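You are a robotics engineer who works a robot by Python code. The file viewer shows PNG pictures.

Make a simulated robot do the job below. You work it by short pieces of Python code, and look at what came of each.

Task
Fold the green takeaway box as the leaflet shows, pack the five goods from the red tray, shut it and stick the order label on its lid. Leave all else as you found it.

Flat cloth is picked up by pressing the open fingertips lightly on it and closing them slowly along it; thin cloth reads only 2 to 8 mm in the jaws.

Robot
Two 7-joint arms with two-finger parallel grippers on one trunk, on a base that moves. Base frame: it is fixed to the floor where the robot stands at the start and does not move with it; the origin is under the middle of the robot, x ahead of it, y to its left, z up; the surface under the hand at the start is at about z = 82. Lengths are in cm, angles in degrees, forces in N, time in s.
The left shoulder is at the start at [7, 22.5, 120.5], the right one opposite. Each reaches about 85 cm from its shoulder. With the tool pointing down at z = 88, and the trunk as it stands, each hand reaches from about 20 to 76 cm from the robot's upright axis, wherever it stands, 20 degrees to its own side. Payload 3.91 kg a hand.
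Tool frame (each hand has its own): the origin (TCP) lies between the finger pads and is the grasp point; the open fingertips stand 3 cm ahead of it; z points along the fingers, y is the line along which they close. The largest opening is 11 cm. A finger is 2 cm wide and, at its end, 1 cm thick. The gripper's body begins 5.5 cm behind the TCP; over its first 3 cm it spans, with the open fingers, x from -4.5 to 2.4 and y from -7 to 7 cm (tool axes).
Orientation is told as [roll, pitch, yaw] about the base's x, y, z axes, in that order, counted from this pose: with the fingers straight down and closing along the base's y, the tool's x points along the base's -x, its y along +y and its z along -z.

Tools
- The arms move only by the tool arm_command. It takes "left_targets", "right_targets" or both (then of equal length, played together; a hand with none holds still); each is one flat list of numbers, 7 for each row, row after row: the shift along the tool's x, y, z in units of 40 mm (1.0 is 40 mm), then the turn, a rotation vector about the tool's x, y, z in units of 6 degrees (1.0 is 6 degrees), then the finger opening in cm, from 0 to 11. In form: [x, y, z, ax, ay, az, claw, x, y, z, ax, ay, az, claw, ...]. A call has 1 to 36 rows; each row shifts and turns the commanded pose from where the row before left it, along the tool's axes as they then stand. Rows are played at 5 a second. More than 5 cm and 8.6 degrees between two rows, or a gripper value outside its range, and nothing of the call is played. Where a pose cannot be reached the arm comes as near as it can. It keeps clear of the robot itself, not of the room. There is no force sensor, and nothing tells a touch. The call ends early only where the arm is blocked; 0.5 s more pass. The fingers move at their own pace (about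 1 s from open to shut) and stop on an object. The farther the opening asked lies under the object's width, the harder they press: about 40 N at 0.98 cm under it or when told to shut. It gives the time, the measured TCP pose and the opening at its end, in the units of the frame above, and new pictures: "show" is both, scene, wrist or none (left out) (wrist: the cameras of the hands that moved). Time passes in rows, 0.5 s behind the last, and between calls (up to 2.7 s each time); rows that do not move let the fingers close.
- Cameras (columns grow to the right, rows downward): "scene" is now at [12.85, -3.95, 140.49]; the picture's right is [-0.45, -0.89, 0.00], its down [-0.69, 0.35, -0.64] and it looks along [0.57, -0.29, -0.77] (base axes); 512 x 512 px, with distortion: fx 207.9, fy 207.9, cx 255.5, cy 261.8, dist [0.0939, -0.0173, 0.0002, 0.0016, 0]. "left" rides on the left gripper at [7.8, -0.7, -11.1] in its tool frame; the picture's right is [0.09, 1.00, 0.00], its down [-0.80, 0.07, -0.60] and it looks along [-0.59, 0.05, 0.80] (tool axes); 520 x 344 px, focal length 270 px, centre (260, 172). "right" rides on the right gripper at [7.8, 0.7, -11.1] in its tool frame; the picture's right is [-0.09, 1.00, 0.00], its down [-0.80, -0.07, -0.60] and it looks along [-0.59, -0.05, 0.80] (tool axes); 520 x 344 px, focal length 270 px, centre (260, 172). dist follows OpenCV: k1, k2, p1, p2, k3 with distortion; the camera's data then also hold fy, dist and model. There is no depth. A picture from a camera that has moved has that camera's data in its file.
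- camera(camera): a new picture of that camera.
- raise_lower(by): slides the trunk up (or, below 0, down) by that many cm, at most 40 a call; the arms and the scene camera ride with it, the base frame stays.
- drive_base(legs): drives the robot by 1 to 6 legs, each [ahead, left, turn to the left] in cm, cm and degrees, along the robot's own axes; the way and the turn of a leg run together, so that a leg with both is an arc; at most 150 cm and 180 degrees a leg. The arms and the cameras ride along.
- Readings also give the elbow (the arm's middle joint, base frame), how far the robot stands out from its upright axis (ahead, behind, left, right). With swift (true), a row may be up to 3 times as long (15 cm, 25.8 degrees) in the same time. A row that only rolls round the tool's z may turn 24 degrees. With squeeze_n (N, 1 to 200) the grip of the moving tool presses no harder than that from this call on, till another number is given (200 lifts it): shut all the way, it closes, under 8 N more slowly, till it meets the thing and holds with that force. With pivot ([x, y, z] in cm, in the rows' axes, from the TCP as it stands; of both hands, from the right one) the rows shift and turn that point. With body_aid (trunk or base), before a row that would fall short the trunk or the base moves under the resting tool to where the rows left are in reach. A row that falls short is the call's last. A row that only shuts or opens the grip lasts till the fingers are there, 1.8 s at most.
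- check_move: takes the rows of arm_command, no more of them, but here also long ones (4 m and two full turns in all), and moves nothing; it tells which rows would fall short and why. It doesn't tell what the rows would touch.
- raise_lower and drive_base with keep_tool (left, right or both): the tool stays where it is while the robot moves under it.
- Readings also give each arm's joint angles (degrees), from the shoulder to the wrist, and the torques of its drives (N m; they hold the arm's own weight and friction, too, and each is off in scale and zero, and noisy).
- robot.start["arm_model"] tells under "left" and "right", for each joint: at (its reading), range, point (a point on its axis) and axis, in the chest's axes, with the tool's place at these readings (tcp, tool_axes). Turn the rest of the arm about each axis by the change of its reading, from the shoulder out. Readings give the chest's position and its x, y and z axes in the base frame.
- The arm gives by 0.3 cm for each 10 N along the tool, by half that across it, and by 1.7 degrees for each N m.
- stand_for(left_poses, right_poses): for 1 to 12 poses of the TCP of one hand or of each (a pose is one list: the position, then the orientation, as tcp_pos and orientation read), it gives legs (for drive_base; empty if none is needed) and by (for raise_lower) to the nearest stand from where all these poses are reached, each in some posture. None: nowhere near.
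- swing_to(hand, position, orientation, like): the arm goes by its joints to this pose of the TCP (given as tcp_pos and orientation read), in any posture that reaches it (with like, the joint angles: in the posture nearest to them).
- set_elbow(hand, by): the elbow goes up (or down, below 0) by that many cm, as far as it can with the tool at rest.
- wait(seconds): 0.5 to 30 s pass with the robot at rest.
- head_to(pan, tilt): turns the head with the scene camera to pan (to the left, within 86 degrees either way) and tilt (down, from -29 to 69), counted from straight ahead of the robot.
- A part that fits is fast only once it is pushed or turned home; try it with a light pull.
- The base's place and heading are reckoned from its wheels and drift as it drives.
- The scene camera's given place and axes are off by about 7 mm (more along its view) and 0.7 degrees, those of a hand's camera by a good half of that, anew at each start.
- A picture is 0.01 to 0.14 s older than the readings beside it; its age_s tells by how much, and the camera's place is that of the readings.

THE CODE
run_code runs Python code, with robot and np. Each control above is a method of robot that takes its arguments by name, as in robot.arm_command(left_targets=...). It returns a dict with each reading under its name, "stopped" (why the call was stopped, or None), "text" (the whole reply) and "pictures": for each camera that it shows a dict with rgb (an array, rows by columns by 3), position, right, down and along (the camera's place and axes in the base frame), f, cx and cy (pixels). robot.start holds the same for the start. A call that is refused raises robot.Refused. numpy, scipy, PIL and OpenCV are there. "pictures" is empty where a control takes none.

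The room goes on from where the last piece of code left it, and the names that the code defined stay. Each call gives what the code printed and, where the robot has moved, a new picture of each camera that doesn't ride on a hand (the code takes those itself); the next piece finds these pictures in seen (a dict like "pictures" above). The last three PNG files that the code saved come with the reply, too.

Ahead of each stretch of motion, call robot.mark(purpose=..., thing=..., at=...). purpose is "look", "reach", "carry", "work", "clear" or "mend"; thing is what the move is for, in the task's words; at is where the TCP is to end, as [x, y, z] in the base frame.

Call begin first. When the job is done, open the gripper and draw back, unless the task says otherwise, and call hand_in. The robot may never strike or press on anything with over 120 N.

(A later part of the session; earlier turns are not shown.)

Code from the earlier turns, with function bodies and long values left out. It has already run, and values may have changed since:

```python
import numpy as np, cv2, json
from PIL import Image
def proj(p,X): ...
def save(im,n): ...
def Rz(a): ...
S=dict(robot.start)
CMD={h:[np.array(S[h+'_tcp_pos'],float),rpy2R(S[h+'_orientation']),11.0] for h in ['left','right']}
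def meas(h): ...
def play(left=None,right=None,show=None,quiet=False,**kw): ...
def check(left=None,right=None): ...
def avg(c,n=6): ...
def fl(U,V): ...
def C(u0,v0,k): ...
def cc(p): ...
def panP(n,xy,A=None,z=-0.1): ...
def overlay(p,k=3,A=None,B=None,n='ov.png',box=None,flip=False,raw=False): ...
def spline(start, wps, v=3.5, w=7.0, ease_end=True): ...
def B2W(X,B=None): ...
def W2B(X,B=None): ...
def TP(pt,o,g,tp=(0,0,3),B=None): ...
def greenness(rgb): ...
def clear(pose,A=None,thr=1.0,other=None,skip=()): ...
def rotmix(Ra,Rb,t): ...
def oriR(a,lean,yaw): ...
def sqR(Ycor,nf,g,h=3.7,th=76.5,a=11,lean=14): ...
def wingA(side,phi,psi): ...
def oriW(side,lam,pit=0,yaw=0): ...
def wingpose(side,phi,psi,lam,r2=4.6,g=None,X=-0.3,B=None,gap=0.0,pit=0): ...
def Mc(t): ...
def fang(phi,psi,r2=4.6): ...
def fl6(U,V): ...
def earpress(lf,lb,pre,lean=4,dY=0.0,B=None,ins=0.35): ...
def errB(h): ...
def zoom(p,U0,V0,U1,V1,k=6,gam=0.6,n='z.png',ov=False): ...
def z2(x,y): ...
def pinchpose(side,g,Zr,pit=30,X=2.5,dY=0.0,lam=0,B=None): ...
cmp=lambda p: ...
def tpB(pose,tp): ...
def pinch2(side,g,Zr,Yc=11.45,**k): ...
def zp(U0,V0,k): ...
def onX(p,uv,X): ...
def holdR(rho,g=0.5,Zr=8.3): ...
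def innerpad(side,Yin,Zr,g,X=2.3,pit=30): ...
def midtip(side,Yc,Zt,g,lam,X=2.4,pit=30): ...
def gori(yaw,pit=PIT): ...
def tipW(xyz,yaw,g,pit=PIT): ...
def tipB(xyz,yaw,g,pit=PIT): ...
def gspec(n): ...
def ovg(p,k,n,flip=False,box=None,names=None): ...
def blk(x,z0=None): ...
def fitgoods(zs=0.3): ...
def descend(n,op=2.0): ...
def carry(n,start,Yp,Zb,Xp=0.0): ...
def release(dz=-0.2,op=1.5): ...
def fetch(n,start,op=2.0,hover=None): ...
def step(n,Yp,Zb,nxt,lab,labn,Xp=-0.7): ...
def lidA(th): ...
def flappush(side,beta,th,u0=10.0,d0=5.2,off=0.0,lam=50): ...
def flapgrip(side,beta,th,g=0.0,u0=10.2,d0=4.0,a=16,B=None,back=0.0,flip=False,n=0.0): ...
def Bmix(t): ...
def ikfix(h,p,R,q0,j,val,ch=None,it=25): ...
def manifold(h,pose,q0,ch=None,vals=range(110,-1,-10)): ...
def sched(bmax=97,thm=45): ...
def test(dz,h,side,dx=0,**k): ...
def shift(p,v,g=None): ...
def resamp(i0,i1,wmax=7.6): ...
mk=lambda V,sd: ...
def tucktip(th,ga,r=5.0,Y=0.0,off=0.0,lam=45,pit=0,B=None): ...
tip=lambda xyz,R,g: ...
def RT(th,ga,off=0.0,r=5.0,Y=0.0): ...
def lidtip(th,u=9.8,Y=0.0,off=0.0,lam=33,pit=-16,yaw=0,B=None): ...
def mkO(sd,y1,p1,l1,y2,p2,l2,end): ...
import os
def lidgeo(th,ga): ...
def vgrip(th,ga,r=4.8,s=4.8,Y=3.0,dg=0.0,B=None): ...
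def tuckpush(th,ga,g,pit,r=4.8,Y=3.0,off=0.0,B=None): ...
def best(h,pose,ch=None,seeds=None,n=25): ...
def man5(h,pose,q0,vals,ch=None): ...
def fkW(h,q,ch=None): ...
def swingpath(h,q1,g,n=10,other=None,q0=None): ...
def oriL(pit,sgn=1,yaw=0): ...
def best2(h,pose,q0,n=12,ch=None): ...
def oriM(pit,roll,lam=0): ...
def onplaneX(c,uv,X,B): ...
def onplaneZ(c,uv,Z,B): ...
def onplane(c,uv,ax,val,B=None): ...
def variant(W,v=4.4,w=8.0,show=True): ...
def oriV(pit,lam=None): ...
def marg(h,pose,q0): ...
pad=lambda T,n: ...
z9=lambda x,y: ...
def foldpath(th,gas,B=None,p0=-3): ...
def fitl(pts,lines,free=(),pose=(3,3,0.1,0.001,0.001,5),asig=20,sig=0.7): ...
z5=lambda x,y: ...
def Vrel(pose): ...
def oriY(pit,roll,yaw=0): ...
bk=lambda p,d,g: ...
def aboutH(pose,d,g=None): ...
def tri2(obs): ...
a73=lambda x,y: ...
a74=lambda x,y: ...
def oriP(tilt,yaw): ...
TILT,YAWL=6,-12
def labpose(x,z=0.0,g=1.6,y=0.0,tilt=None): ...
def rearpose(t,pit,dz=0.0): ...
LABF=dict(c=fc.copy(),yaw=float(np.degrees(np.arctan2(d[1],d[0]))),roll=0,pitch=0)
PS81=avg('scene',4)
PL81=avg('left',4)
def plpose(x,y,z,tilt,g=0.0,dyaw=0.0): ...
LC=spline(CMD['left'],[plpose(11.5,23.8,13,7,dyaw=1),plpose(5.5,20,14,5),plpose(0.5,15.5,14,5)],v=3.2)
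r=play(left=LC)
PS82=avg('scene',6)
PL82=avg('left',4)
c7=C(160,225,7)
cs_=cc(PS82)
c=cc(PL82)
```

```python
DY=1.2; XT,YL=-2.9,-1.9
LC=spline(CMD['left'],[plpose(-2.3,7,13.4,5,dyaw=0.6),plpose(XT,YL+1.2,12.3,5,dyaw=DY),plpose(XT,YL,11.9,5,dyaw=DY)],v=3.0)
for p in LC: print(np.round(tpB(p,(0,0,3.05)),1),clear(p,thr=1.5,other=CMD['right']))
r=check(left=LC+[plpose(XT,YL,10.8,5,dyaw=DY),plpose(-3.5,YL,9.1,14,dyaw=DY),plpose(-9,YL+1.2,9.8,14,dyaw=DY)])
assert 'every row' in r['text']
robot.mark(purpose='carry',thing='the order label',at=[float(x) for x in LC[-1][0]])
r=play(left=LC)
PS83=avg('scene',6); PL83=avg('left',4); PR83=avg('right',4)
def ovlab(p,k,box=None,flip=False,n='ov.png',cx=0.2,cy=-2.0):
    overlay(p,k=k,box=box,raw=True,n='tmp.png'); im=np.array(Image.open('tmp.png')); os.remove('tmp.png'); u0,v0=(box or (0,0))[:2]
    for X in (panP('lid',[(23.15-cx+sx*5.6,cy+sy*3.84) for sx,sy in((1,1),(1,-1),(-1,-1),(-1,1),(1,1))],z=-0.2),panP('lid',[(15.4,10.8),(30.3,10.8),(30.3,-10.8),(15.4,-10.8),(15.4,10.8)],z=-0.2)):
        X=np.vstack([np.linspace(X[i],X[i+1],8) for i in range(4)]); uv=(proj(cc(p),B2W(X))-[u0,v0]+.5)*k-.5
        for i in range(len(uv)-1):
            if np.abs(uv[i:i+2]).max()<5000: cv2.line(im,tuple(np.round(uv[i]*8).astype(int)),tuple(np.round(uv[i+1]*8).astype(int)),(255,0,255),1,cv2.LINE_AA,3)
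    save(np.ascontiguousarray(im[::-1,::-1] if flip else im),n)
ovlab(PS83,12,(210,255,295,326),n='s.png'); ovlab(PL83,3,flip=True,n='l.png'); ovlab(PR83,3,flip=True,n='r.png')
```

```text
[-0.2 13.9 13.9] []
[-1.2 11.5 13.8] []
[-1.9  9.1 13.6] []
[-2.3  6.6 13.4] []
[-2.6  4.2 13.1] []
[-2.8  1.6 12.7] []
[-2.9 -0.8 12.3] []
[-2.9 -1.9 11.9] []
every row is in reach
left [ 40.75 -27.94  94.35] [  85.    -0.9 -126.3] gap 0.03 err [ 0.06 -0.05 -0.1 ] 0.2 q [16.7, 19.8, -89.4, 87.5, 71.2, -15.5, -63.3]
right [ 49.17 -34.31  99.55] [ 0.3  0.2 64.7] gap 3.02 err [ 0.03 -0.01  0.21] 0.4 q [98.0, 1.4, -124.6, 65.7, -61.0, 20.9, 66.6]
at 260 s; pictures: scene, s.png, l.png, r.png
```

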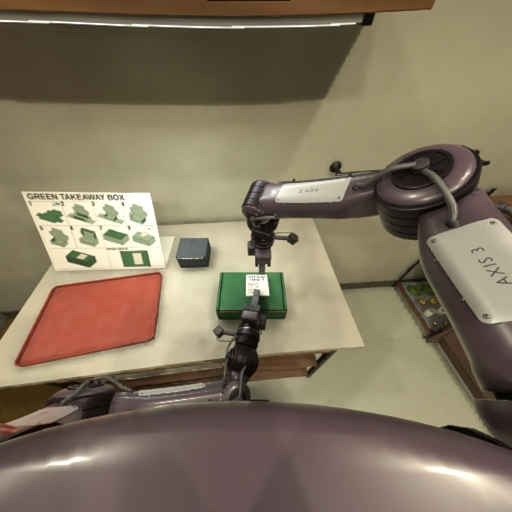

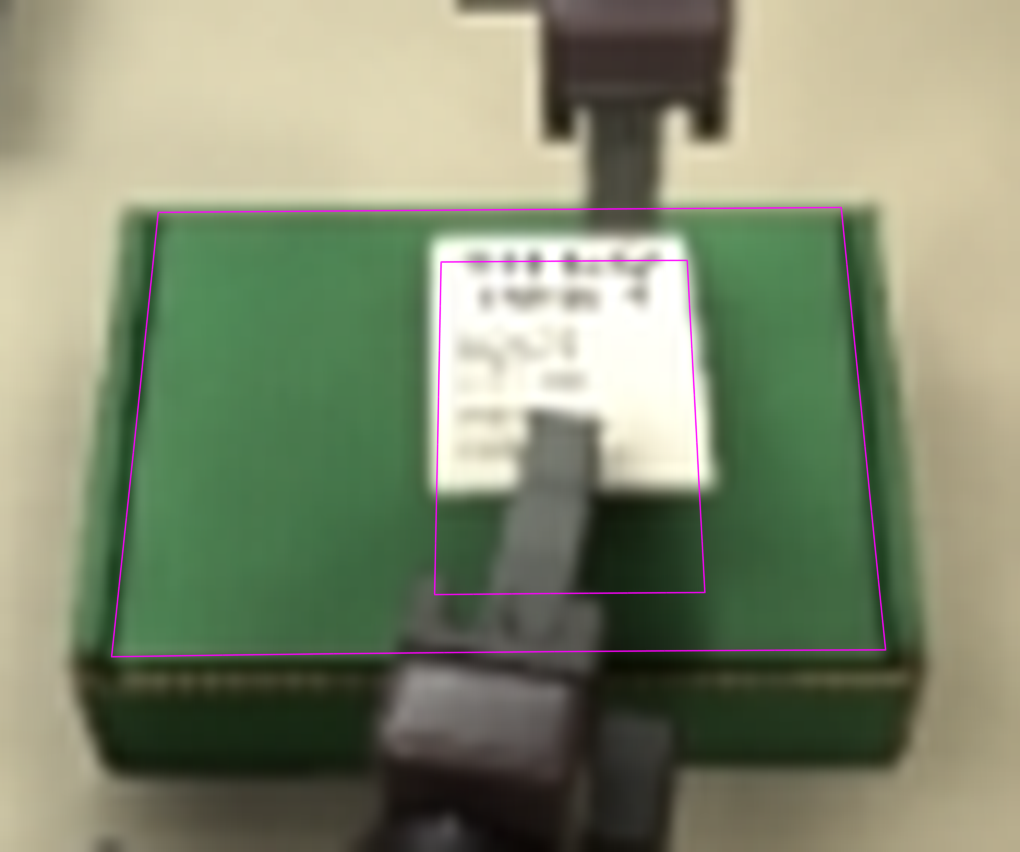

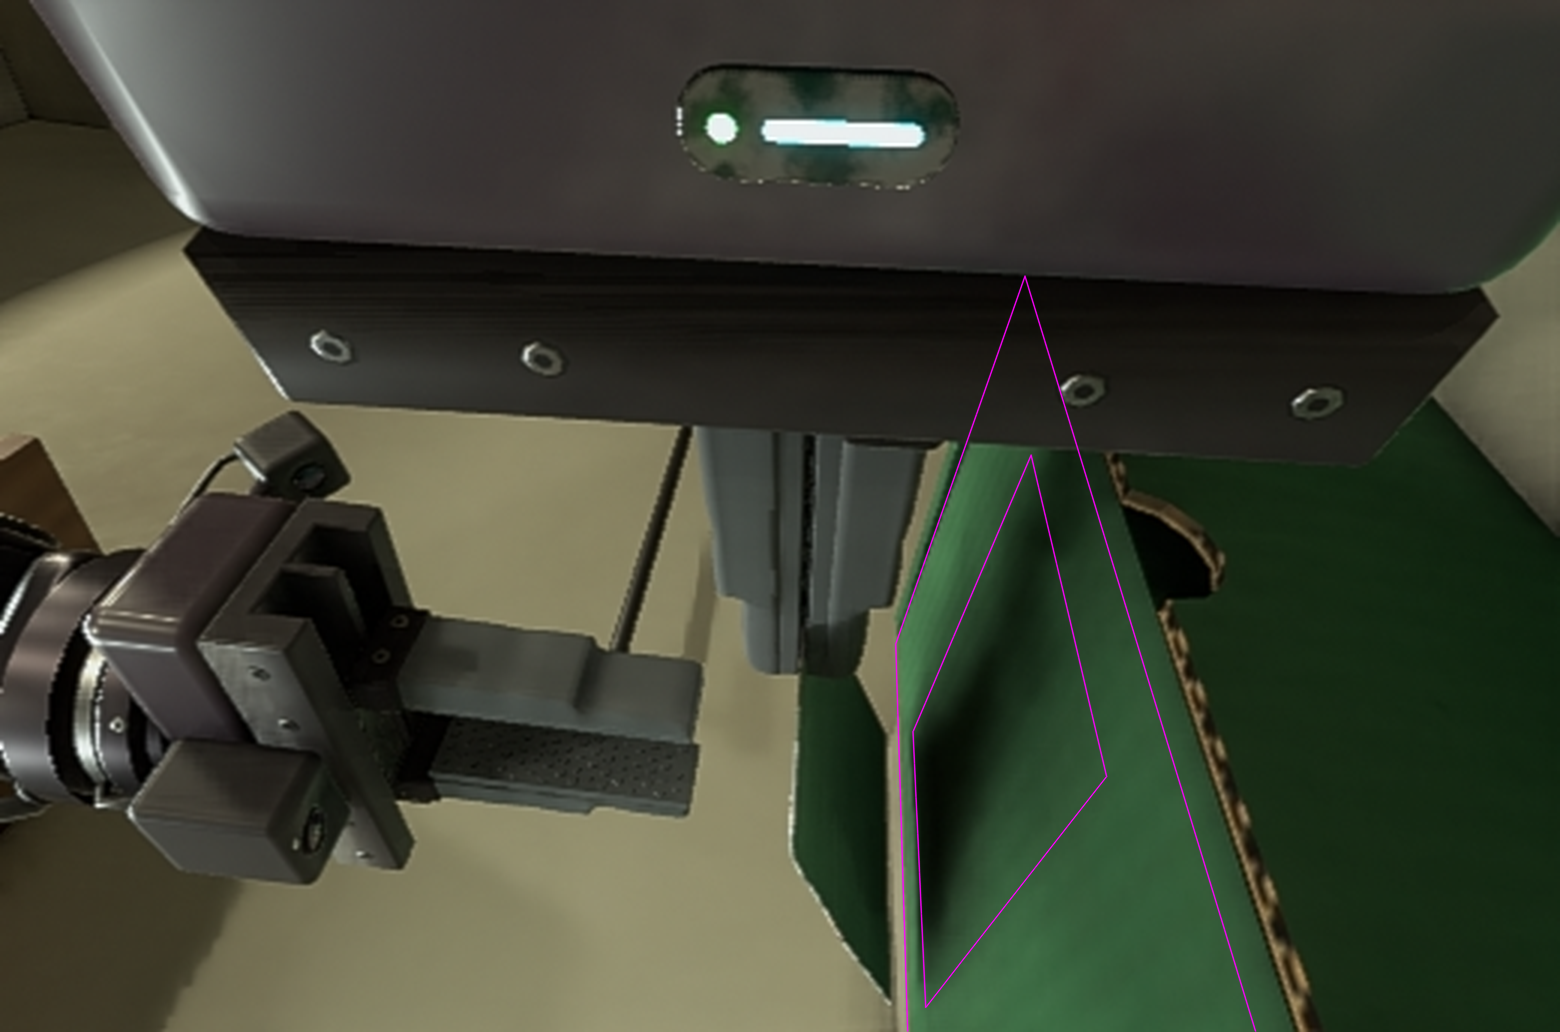

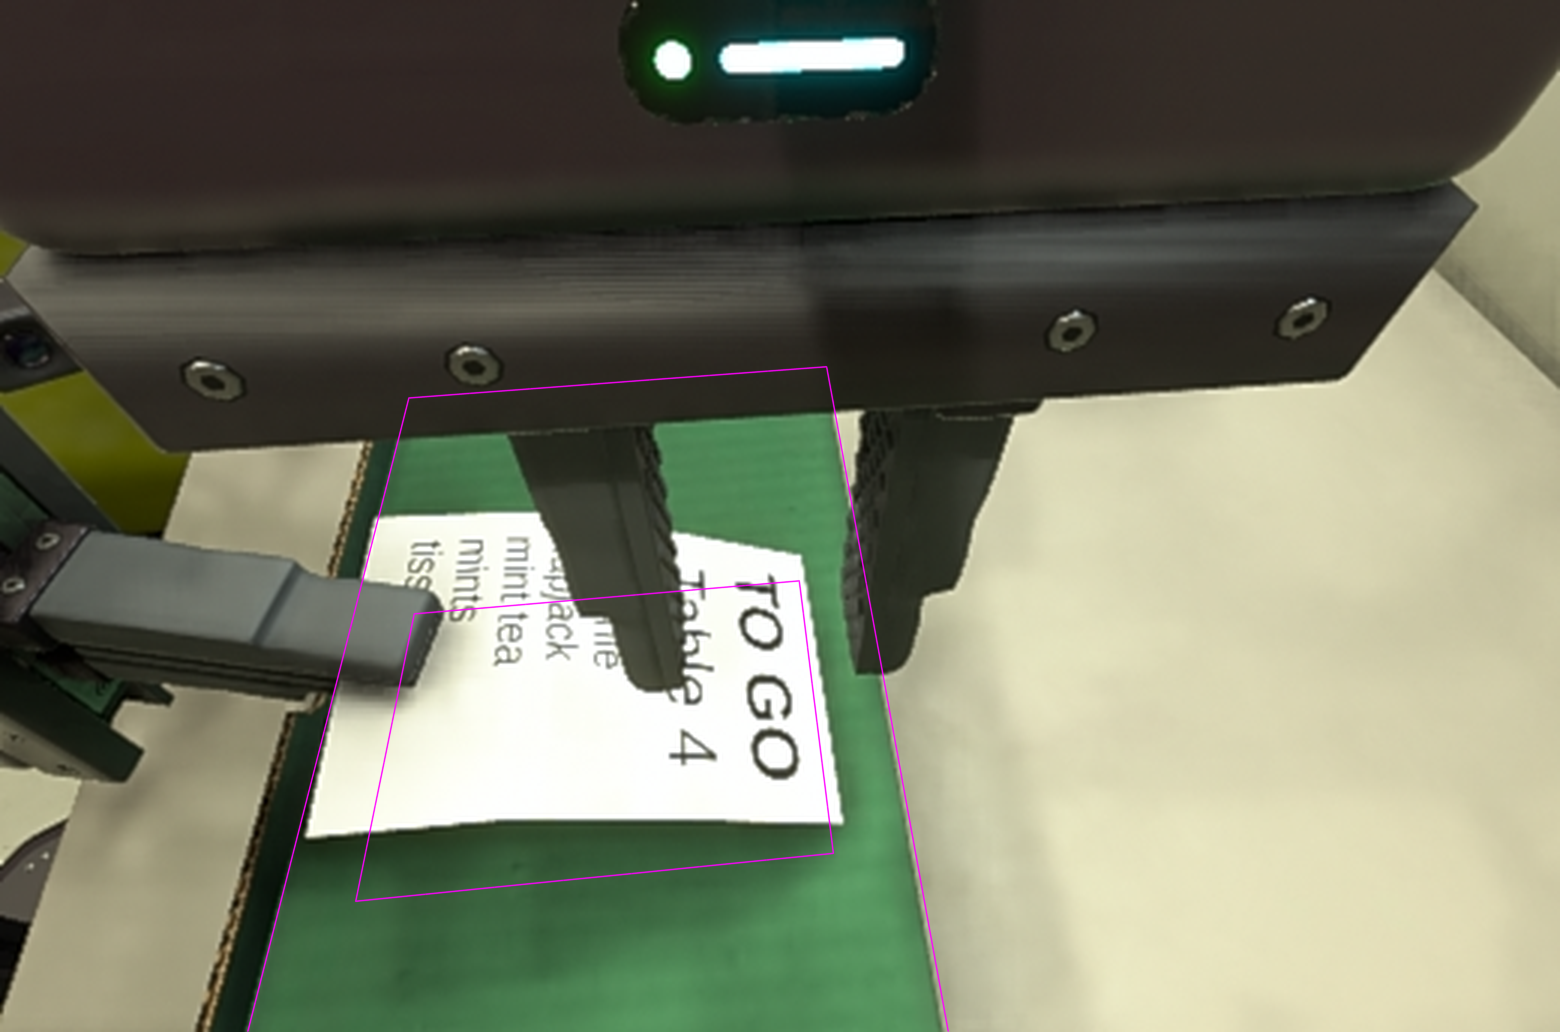

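```python
c12=C(210,255,12)
for n,l,r_,s in[('BL',(891,1004),(801,555),(434,239)),('BR',(885,730),(843,824),(683,238)),('FL',None,(374,517),(434,492)),('FR',None,(305,837),(715,490))]:
    x,e=tri2(([(PL83,fl(*l))] if l else [])+[(PR83,fl(*r_)),(PS83,c12(*s))]); print(n,np.round(W2B(x),2),e)
print('tip',np.round(tpB(meas('left'),(0,0,3.05)),2))
c=cc(PR83)
for uv in[(305,837),(500,821),(600,821),(700,821),(843,824)]: print(uv,np.round(onplane(c,fl(*uv),1,-5.8),2))
print('lid top',panP('lid',[(15.4,0),(19,0),(23,0),(27,0),(30.2,0)],z=-0.2))
```

```text
BL [5.83 1.97 8.61] [0.15, 0.12, 0.15]
BR [ 5.92 -5.63  8.61] [0.2, 0.2, 0.08]
FL [-4.69  1.75 12.19] [0.02, 0.06]
FR [-4.54 -5.75 12.  ] [0.05, 0.21]
tip [-2.82 -1.92 11.8 ]
(305, 837) [-4.36 -5.8  12.32]
(500, 821) [-0.82 -5.8  12.21]
(600, 821) [ 0.97 -5.8  11.65]
(700, 821) [ 2.88 -5.8  11.05]
(843, 824) [ 5.89 -5.8   9.89]
lid top [[ 7.75  0.    7.7 ]
 [ 4.15  0.    7.64]
 [ 0.15  0.    7.57]
 [-3.85  0.    7.5 ]
 [-7.05  0.    7.44]]
at 260 s; pictures: none, as the robot has not moved
```

```python
DY=0.6; YL=-1.95
LD=[plpose(x,YL,z,t,dyaw=DY) for x,z,t in[(-2.93,11.35,5),(-2.98,10.9,5.3),(-3.13,10.45,7),(-3.3,9.9,9.5),(-3.42,9.35,12.3),(-3.46,9.05,14)]]
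dab=lambda x,z,y=-2.0:tip([x,y,z],oriV(1.0),0)
RD=[tip([4.45,-3.3,13.7],oriV(0),0),dab(4.3,13,-2.8),dab(4.15,12,-2.3),dab(4.05,10.8,-2.05),dab(4,9.5),dab(4,8.4),dab(4,7.7),dab(4,7.27),dab(4,7.27)]
for a,b in zip(pad(LD,9),RD): print(clear(a,thr=0.8,other=b))
r=check(left=pad(LD,9),right=RD); assert 'every row' in r['text']
t0=np.array(S['right_joint torques'])
robot.mark(purpose='work',thing='the order label, stuck on the lid',at=[float(x) for x in RD[-1][0]])
r=play(left=LD,right=RD)
print(errB('left'),errB('right'),t0,S['right_joint torques'])
PS84=avg('scene',6); PL84=avg('left',4); PR84=avg('right',4)
ovlab(PS84,12,(210,255,295,326),n='s.png'); ovlab(PL84,3,flip=True,n='l.png'); ovlab(PR84,3,flip=True,n='r.png')
```

```text
[]
[]
[]
[]
[]
['f-/lid 0.6']
['f-/lid 0.6']
['f-/lid 0.6']
['f-/lid 0.6']
every row is in reach
left [ 40.31 -27.8   92.12] [  76.4   -2.8 -126.5] gap 0.03 err [ 0.06 -0.1   0.06] 0.1 q [15.9, 21.5, -87.4, 90.0, 65.0, -22.5, -60.7]
right [ 49.25 -32.62  92.93] [-1.1  0.  64.6] gap 0.0 err [-0.03  0.09  0.32] 0.1 q [89.5, -2.8, -126.7, 58.8, -56.8, 16.4, 66.3]
[ 0.1  -0.06  0.06] [-0.07  0.07  0.32] [22.86  1.83  6.57 -3.14  0.01 -0.15 -0.01] [16.23, -0.1, 3.48, -2.51, 0.67, -0.39, -0.07]
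at 262 s; pictures: scene, s.png, l.png, r.png
```

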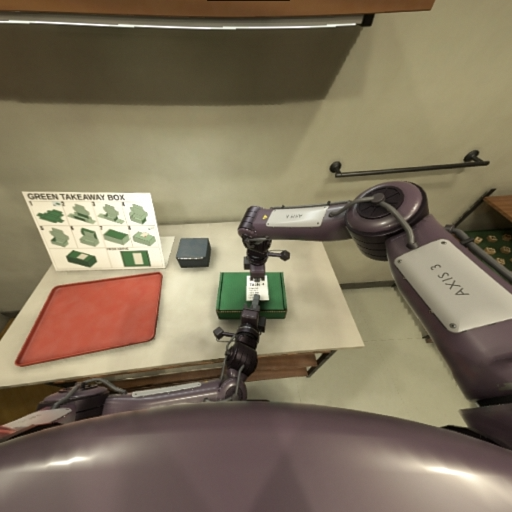

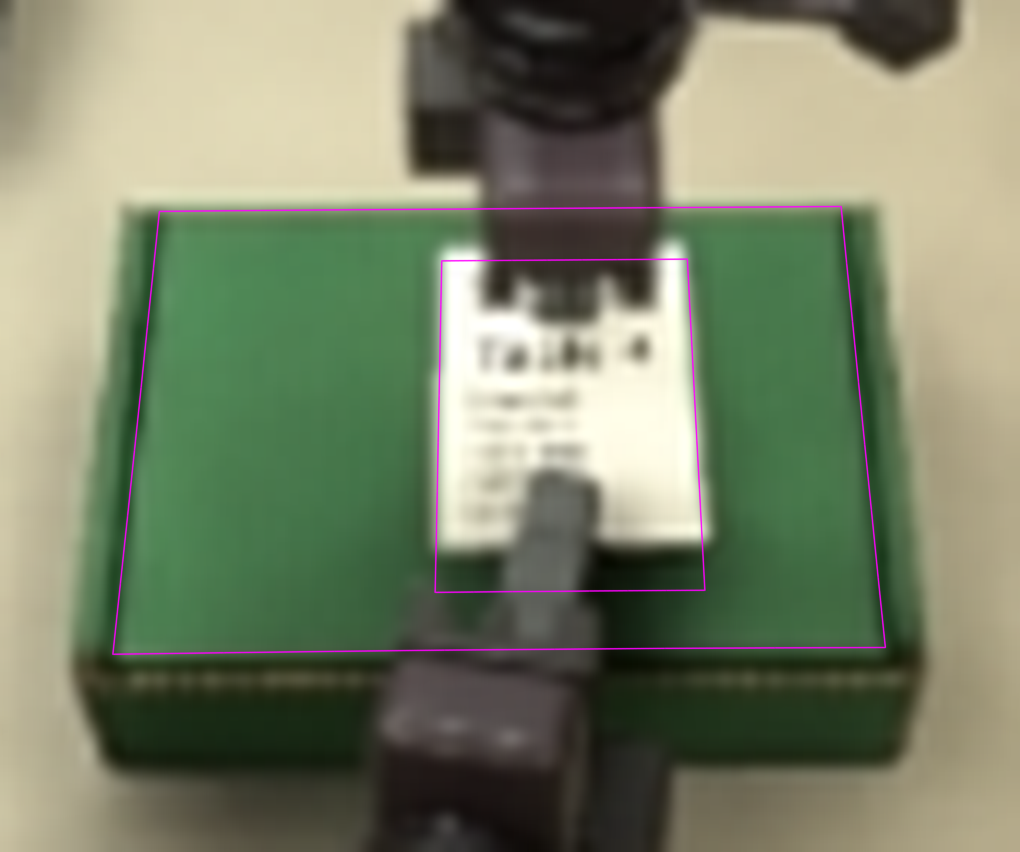

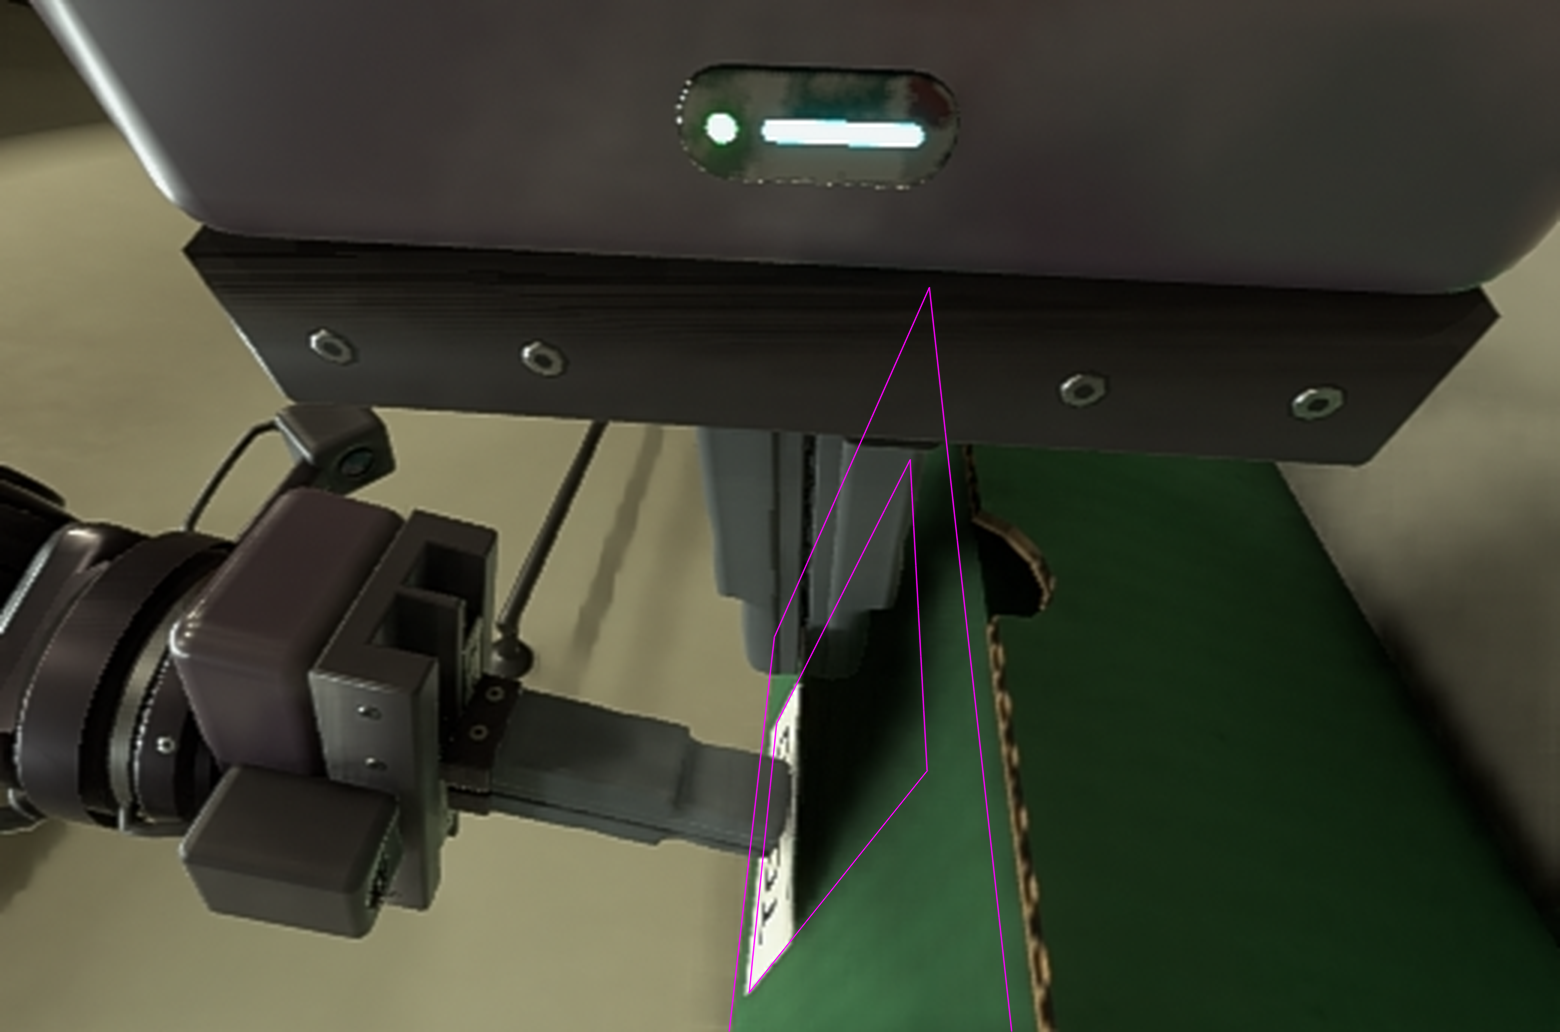

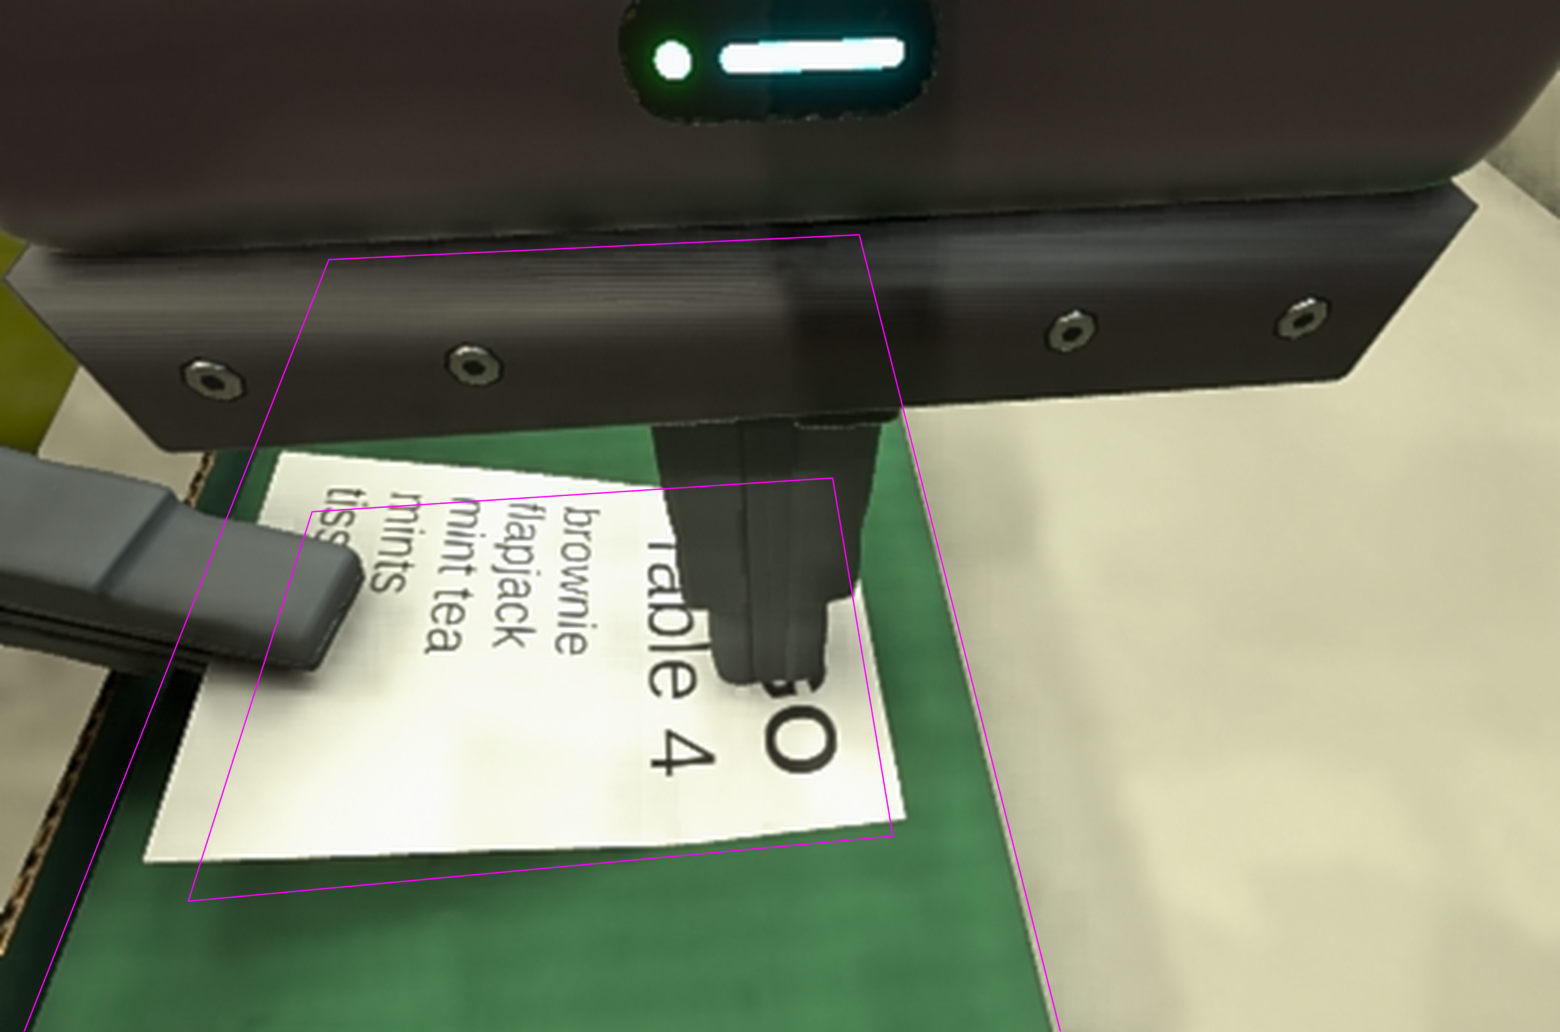

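```python
l0=shift(CMD['left'],[0,0,0.12],0.7)
fin=plpose(-13.5,10,13,12,g=4.0,dyaw=0)
LX=[l0,l0,bk(l0,0.6,0.7),bk(l0,2.0,0.7),bk(l0,3.8,0.7)]
tail=spline(LX[-1],[plpose(-10.5,1.5,11.3,13,g=4.0),fin],v=3.5); LX+=[[p[0],p[1],0.7 if i<1 else 4.0] for i,p in enumerate(tail)]
for p in LX: print(np.round(tpB(p,(0,0,3.05)),1),p[2],clear(p,thr=1.0,other=CMD['right']))
r=check(left=LX); assert 'every row' in r['text']
robot.mark(purpose='clear',thing='the order label',at=[float(x) for x in LX[-1][0]])
r=play(left=LX)
print(errB('right'),S['right_joint torques'])
PS85=avg('scene',6); PL85=avg('left',4); PR85=avg('right',4)
ovlab(PS85,12,(210,255,295,326),n='s.png'); overlay(PL85,k=3,flip=True,raw=True,n='l.png'); ovlab(PR85,3,flip=True,n='r.png')
```

```text
[-3.5 -1.9  9.2] 0.7 ['f-/fw 0.8', 'f-/lid 0.4', 'f-/tuck 0.6']
[-3.5 -1.9  9.2] 0.7 ['f-/fw 0.8', 'f-/lid 0.4', 'f-/tuck 0.6']
[-4.  -1.8  9.3] 0.7 ['f-/fw 0.8', 'f-/lid 0.6', 'f-/tuck 0.7']
[-5.4 -1.6  9.6] 0.7 ['f-/lid 0.9']
[-7.1 -1.2 10.1] 0.7 []
[-8.7 -0.2 10.6] 0.7 []
[-10.5   1.5  11.3] 4.0 []
[-11.7   3.5  11.9] 4.0 []
[-12.7   5.9  12.4] 4.0 []
[-13.4   8.7  12.8] 4.0 []
[-13.5  10.   13. ] 4.0 []
every row is in reach
left [ 36.28 -12.47  95.9 ] [  78.1   -2.6 -127.3] gap 4.01 err [-0.02  0.1  -0.01] 0.3 q [0.3, 46.8, -86.4, 115.4, 71.4, -8.5, -65.8]
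right [ 49.27 -32.62  92.93] [-1.1  0.1 64.6] gap 0.0 err [-0.01  0.09  0.32] 0.1 q [89.5, -2.9, -126.8, 58.4, -56.9, 16.8, 66.1]
[-0.05  0.08  0.32] [17.08, 0.17, 4.03, -2.33, 0.78, -0.34, -0.01]
at 265 s; pictures: scene, s.png, l.png, r.png
```

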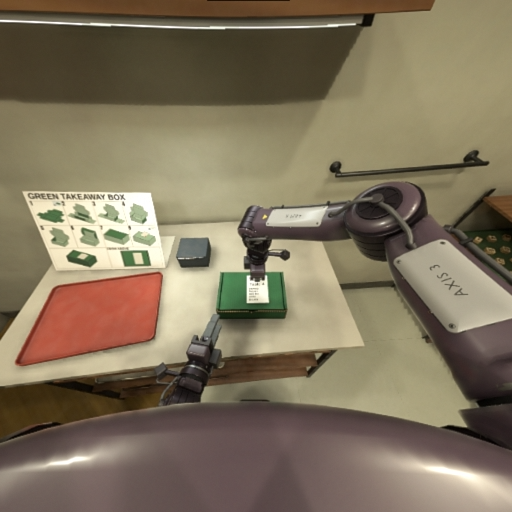

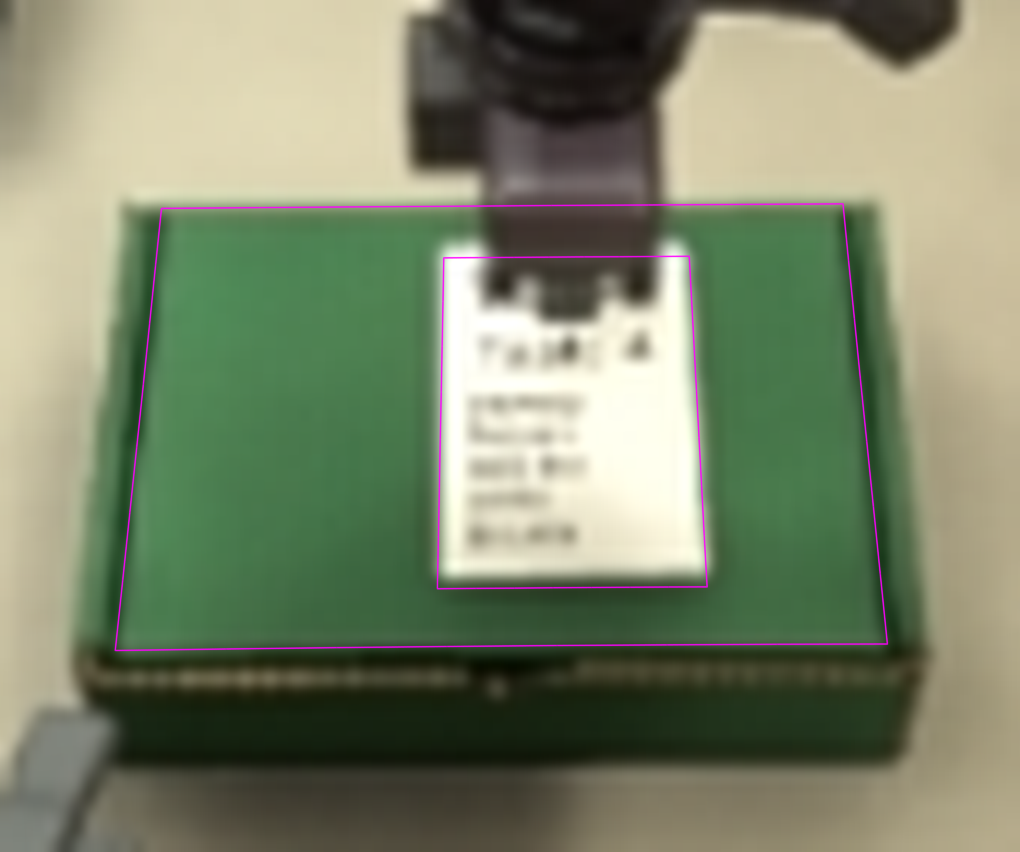

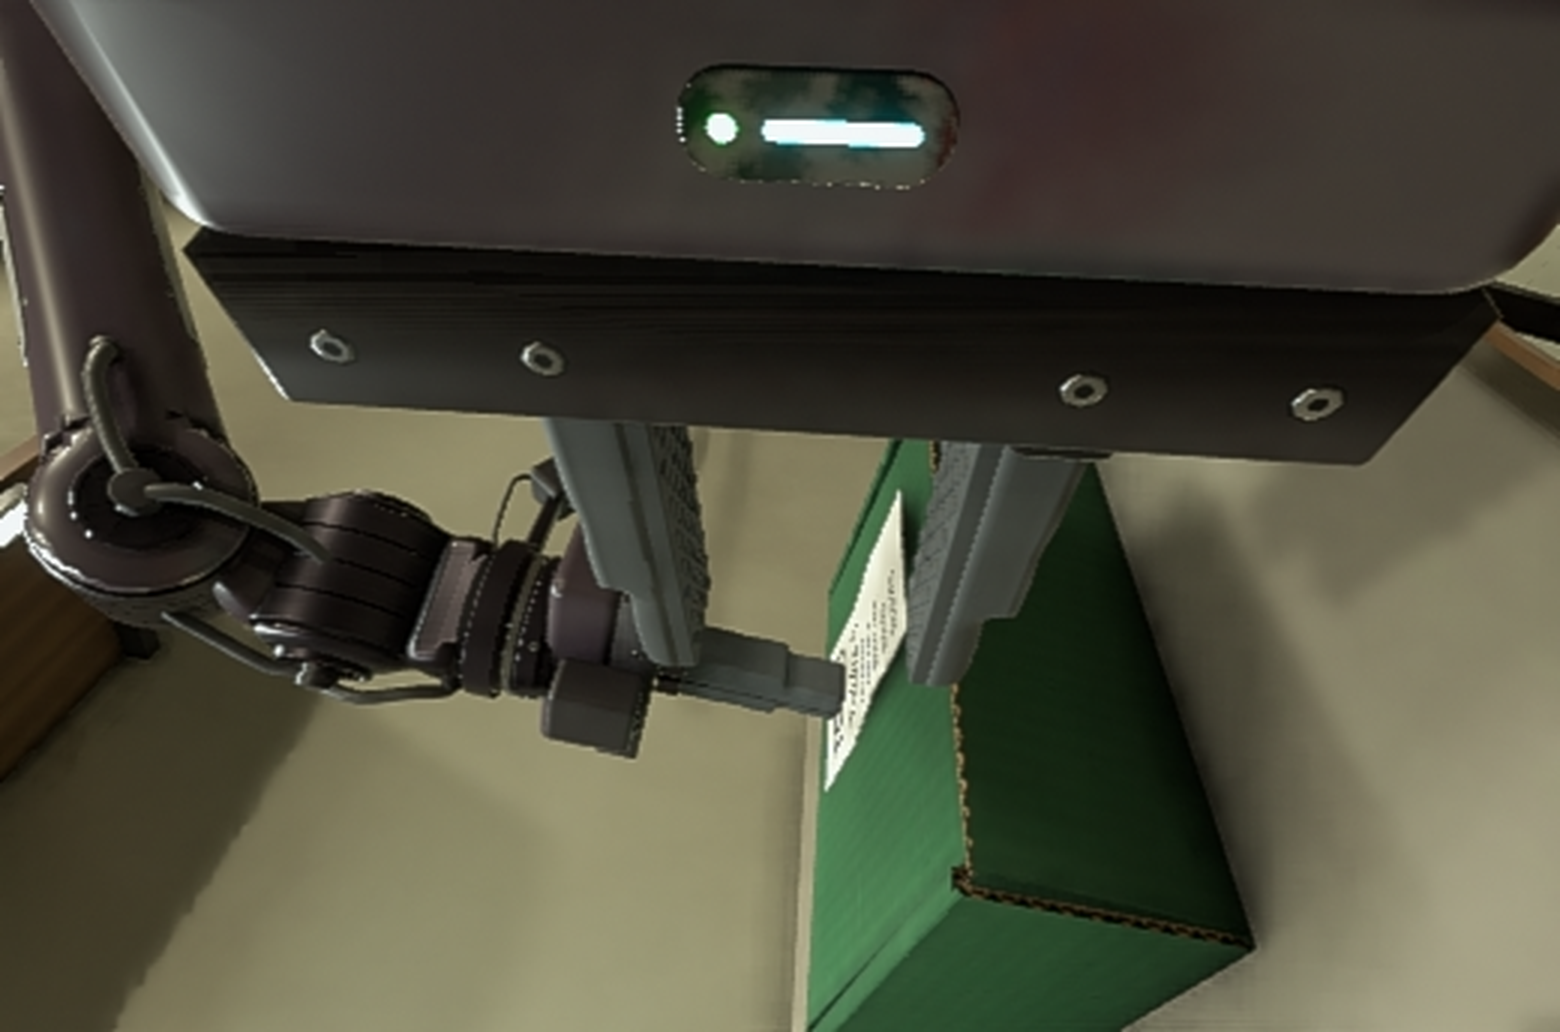

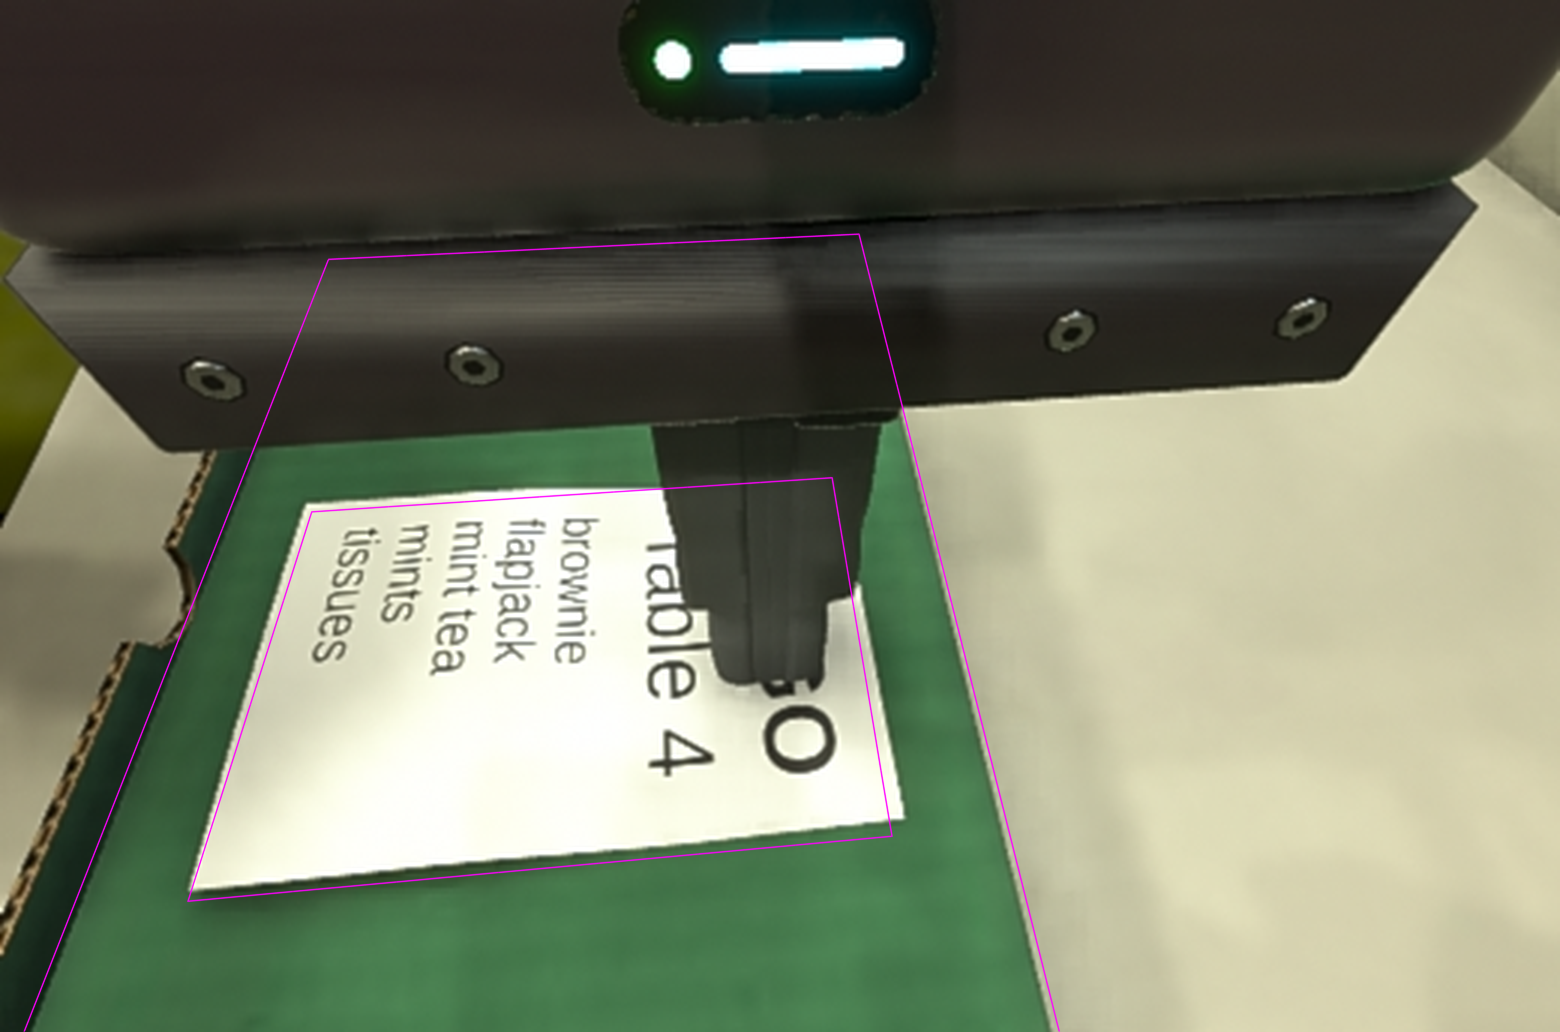

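```python
yy=-1.9
RD=[dab(4,8.1,-2),dab(2.9,8.7,yy),dab(0.9,8.5,yy),dab(0.4,7.7,yy),dab(0.4,7.12,yy),dab(0.4,7.12,yy),dab(0.4,7.12,yy),
    dab(0.4,8.0,yy),dab(-0.8,8.6,yy),dab(-2.9,8.4,yy),dab(-3.4,7.6,yy),dab(-3.4,7.0,yy),dab(-3.4,7.0,yy)]
print(clear(RD[-1],thr=1.0,other=CMD['left']))
r=check(right=RD); assert 'every row' in r['text']
robot.mark(purpose='work',thing='the order label, pressed onto the lid',at=[float(x) for x in RD[-1][0]])
r=play(right=RD)
print(errB('right'),S['right_joint torques'])
PS86=avg('scene',6); PL86=avg('left',4); PR86=avg('right',4)
zoom(PL86,750,420,1290,1032,k=6,gam=0.7,n='l.png'); ovlab(PR86,3,flip=True,n='r.png')
```

```text
['f+/lid -0.1', 'f-/lid -0.1']
every row is in reach
left [ 36.23 -12.47  95.92] [  78.1   -2.6 -127.3] gap 4.01 err [-0.07  0.1   0.01] 0.3 q [0.2, 46.8, -86.4, 115.3, 71.4, -8.4, -65.8]
right [ 42.61 -29.28  92.66] [-1.2  0.1 64.6] gap 0.0 err [-0.03  0.17  0.32] 0.2 q [90.3, 4.7, -122.0, 79.1, -58.3, 4.8, 75.4]
[-0.1   0.14  0.32] [15.52, -0.41, 4.89, -1.37, 0.48, -0.12, -0.09]
at 268 s; pictures: scene, l.png, r.png
```

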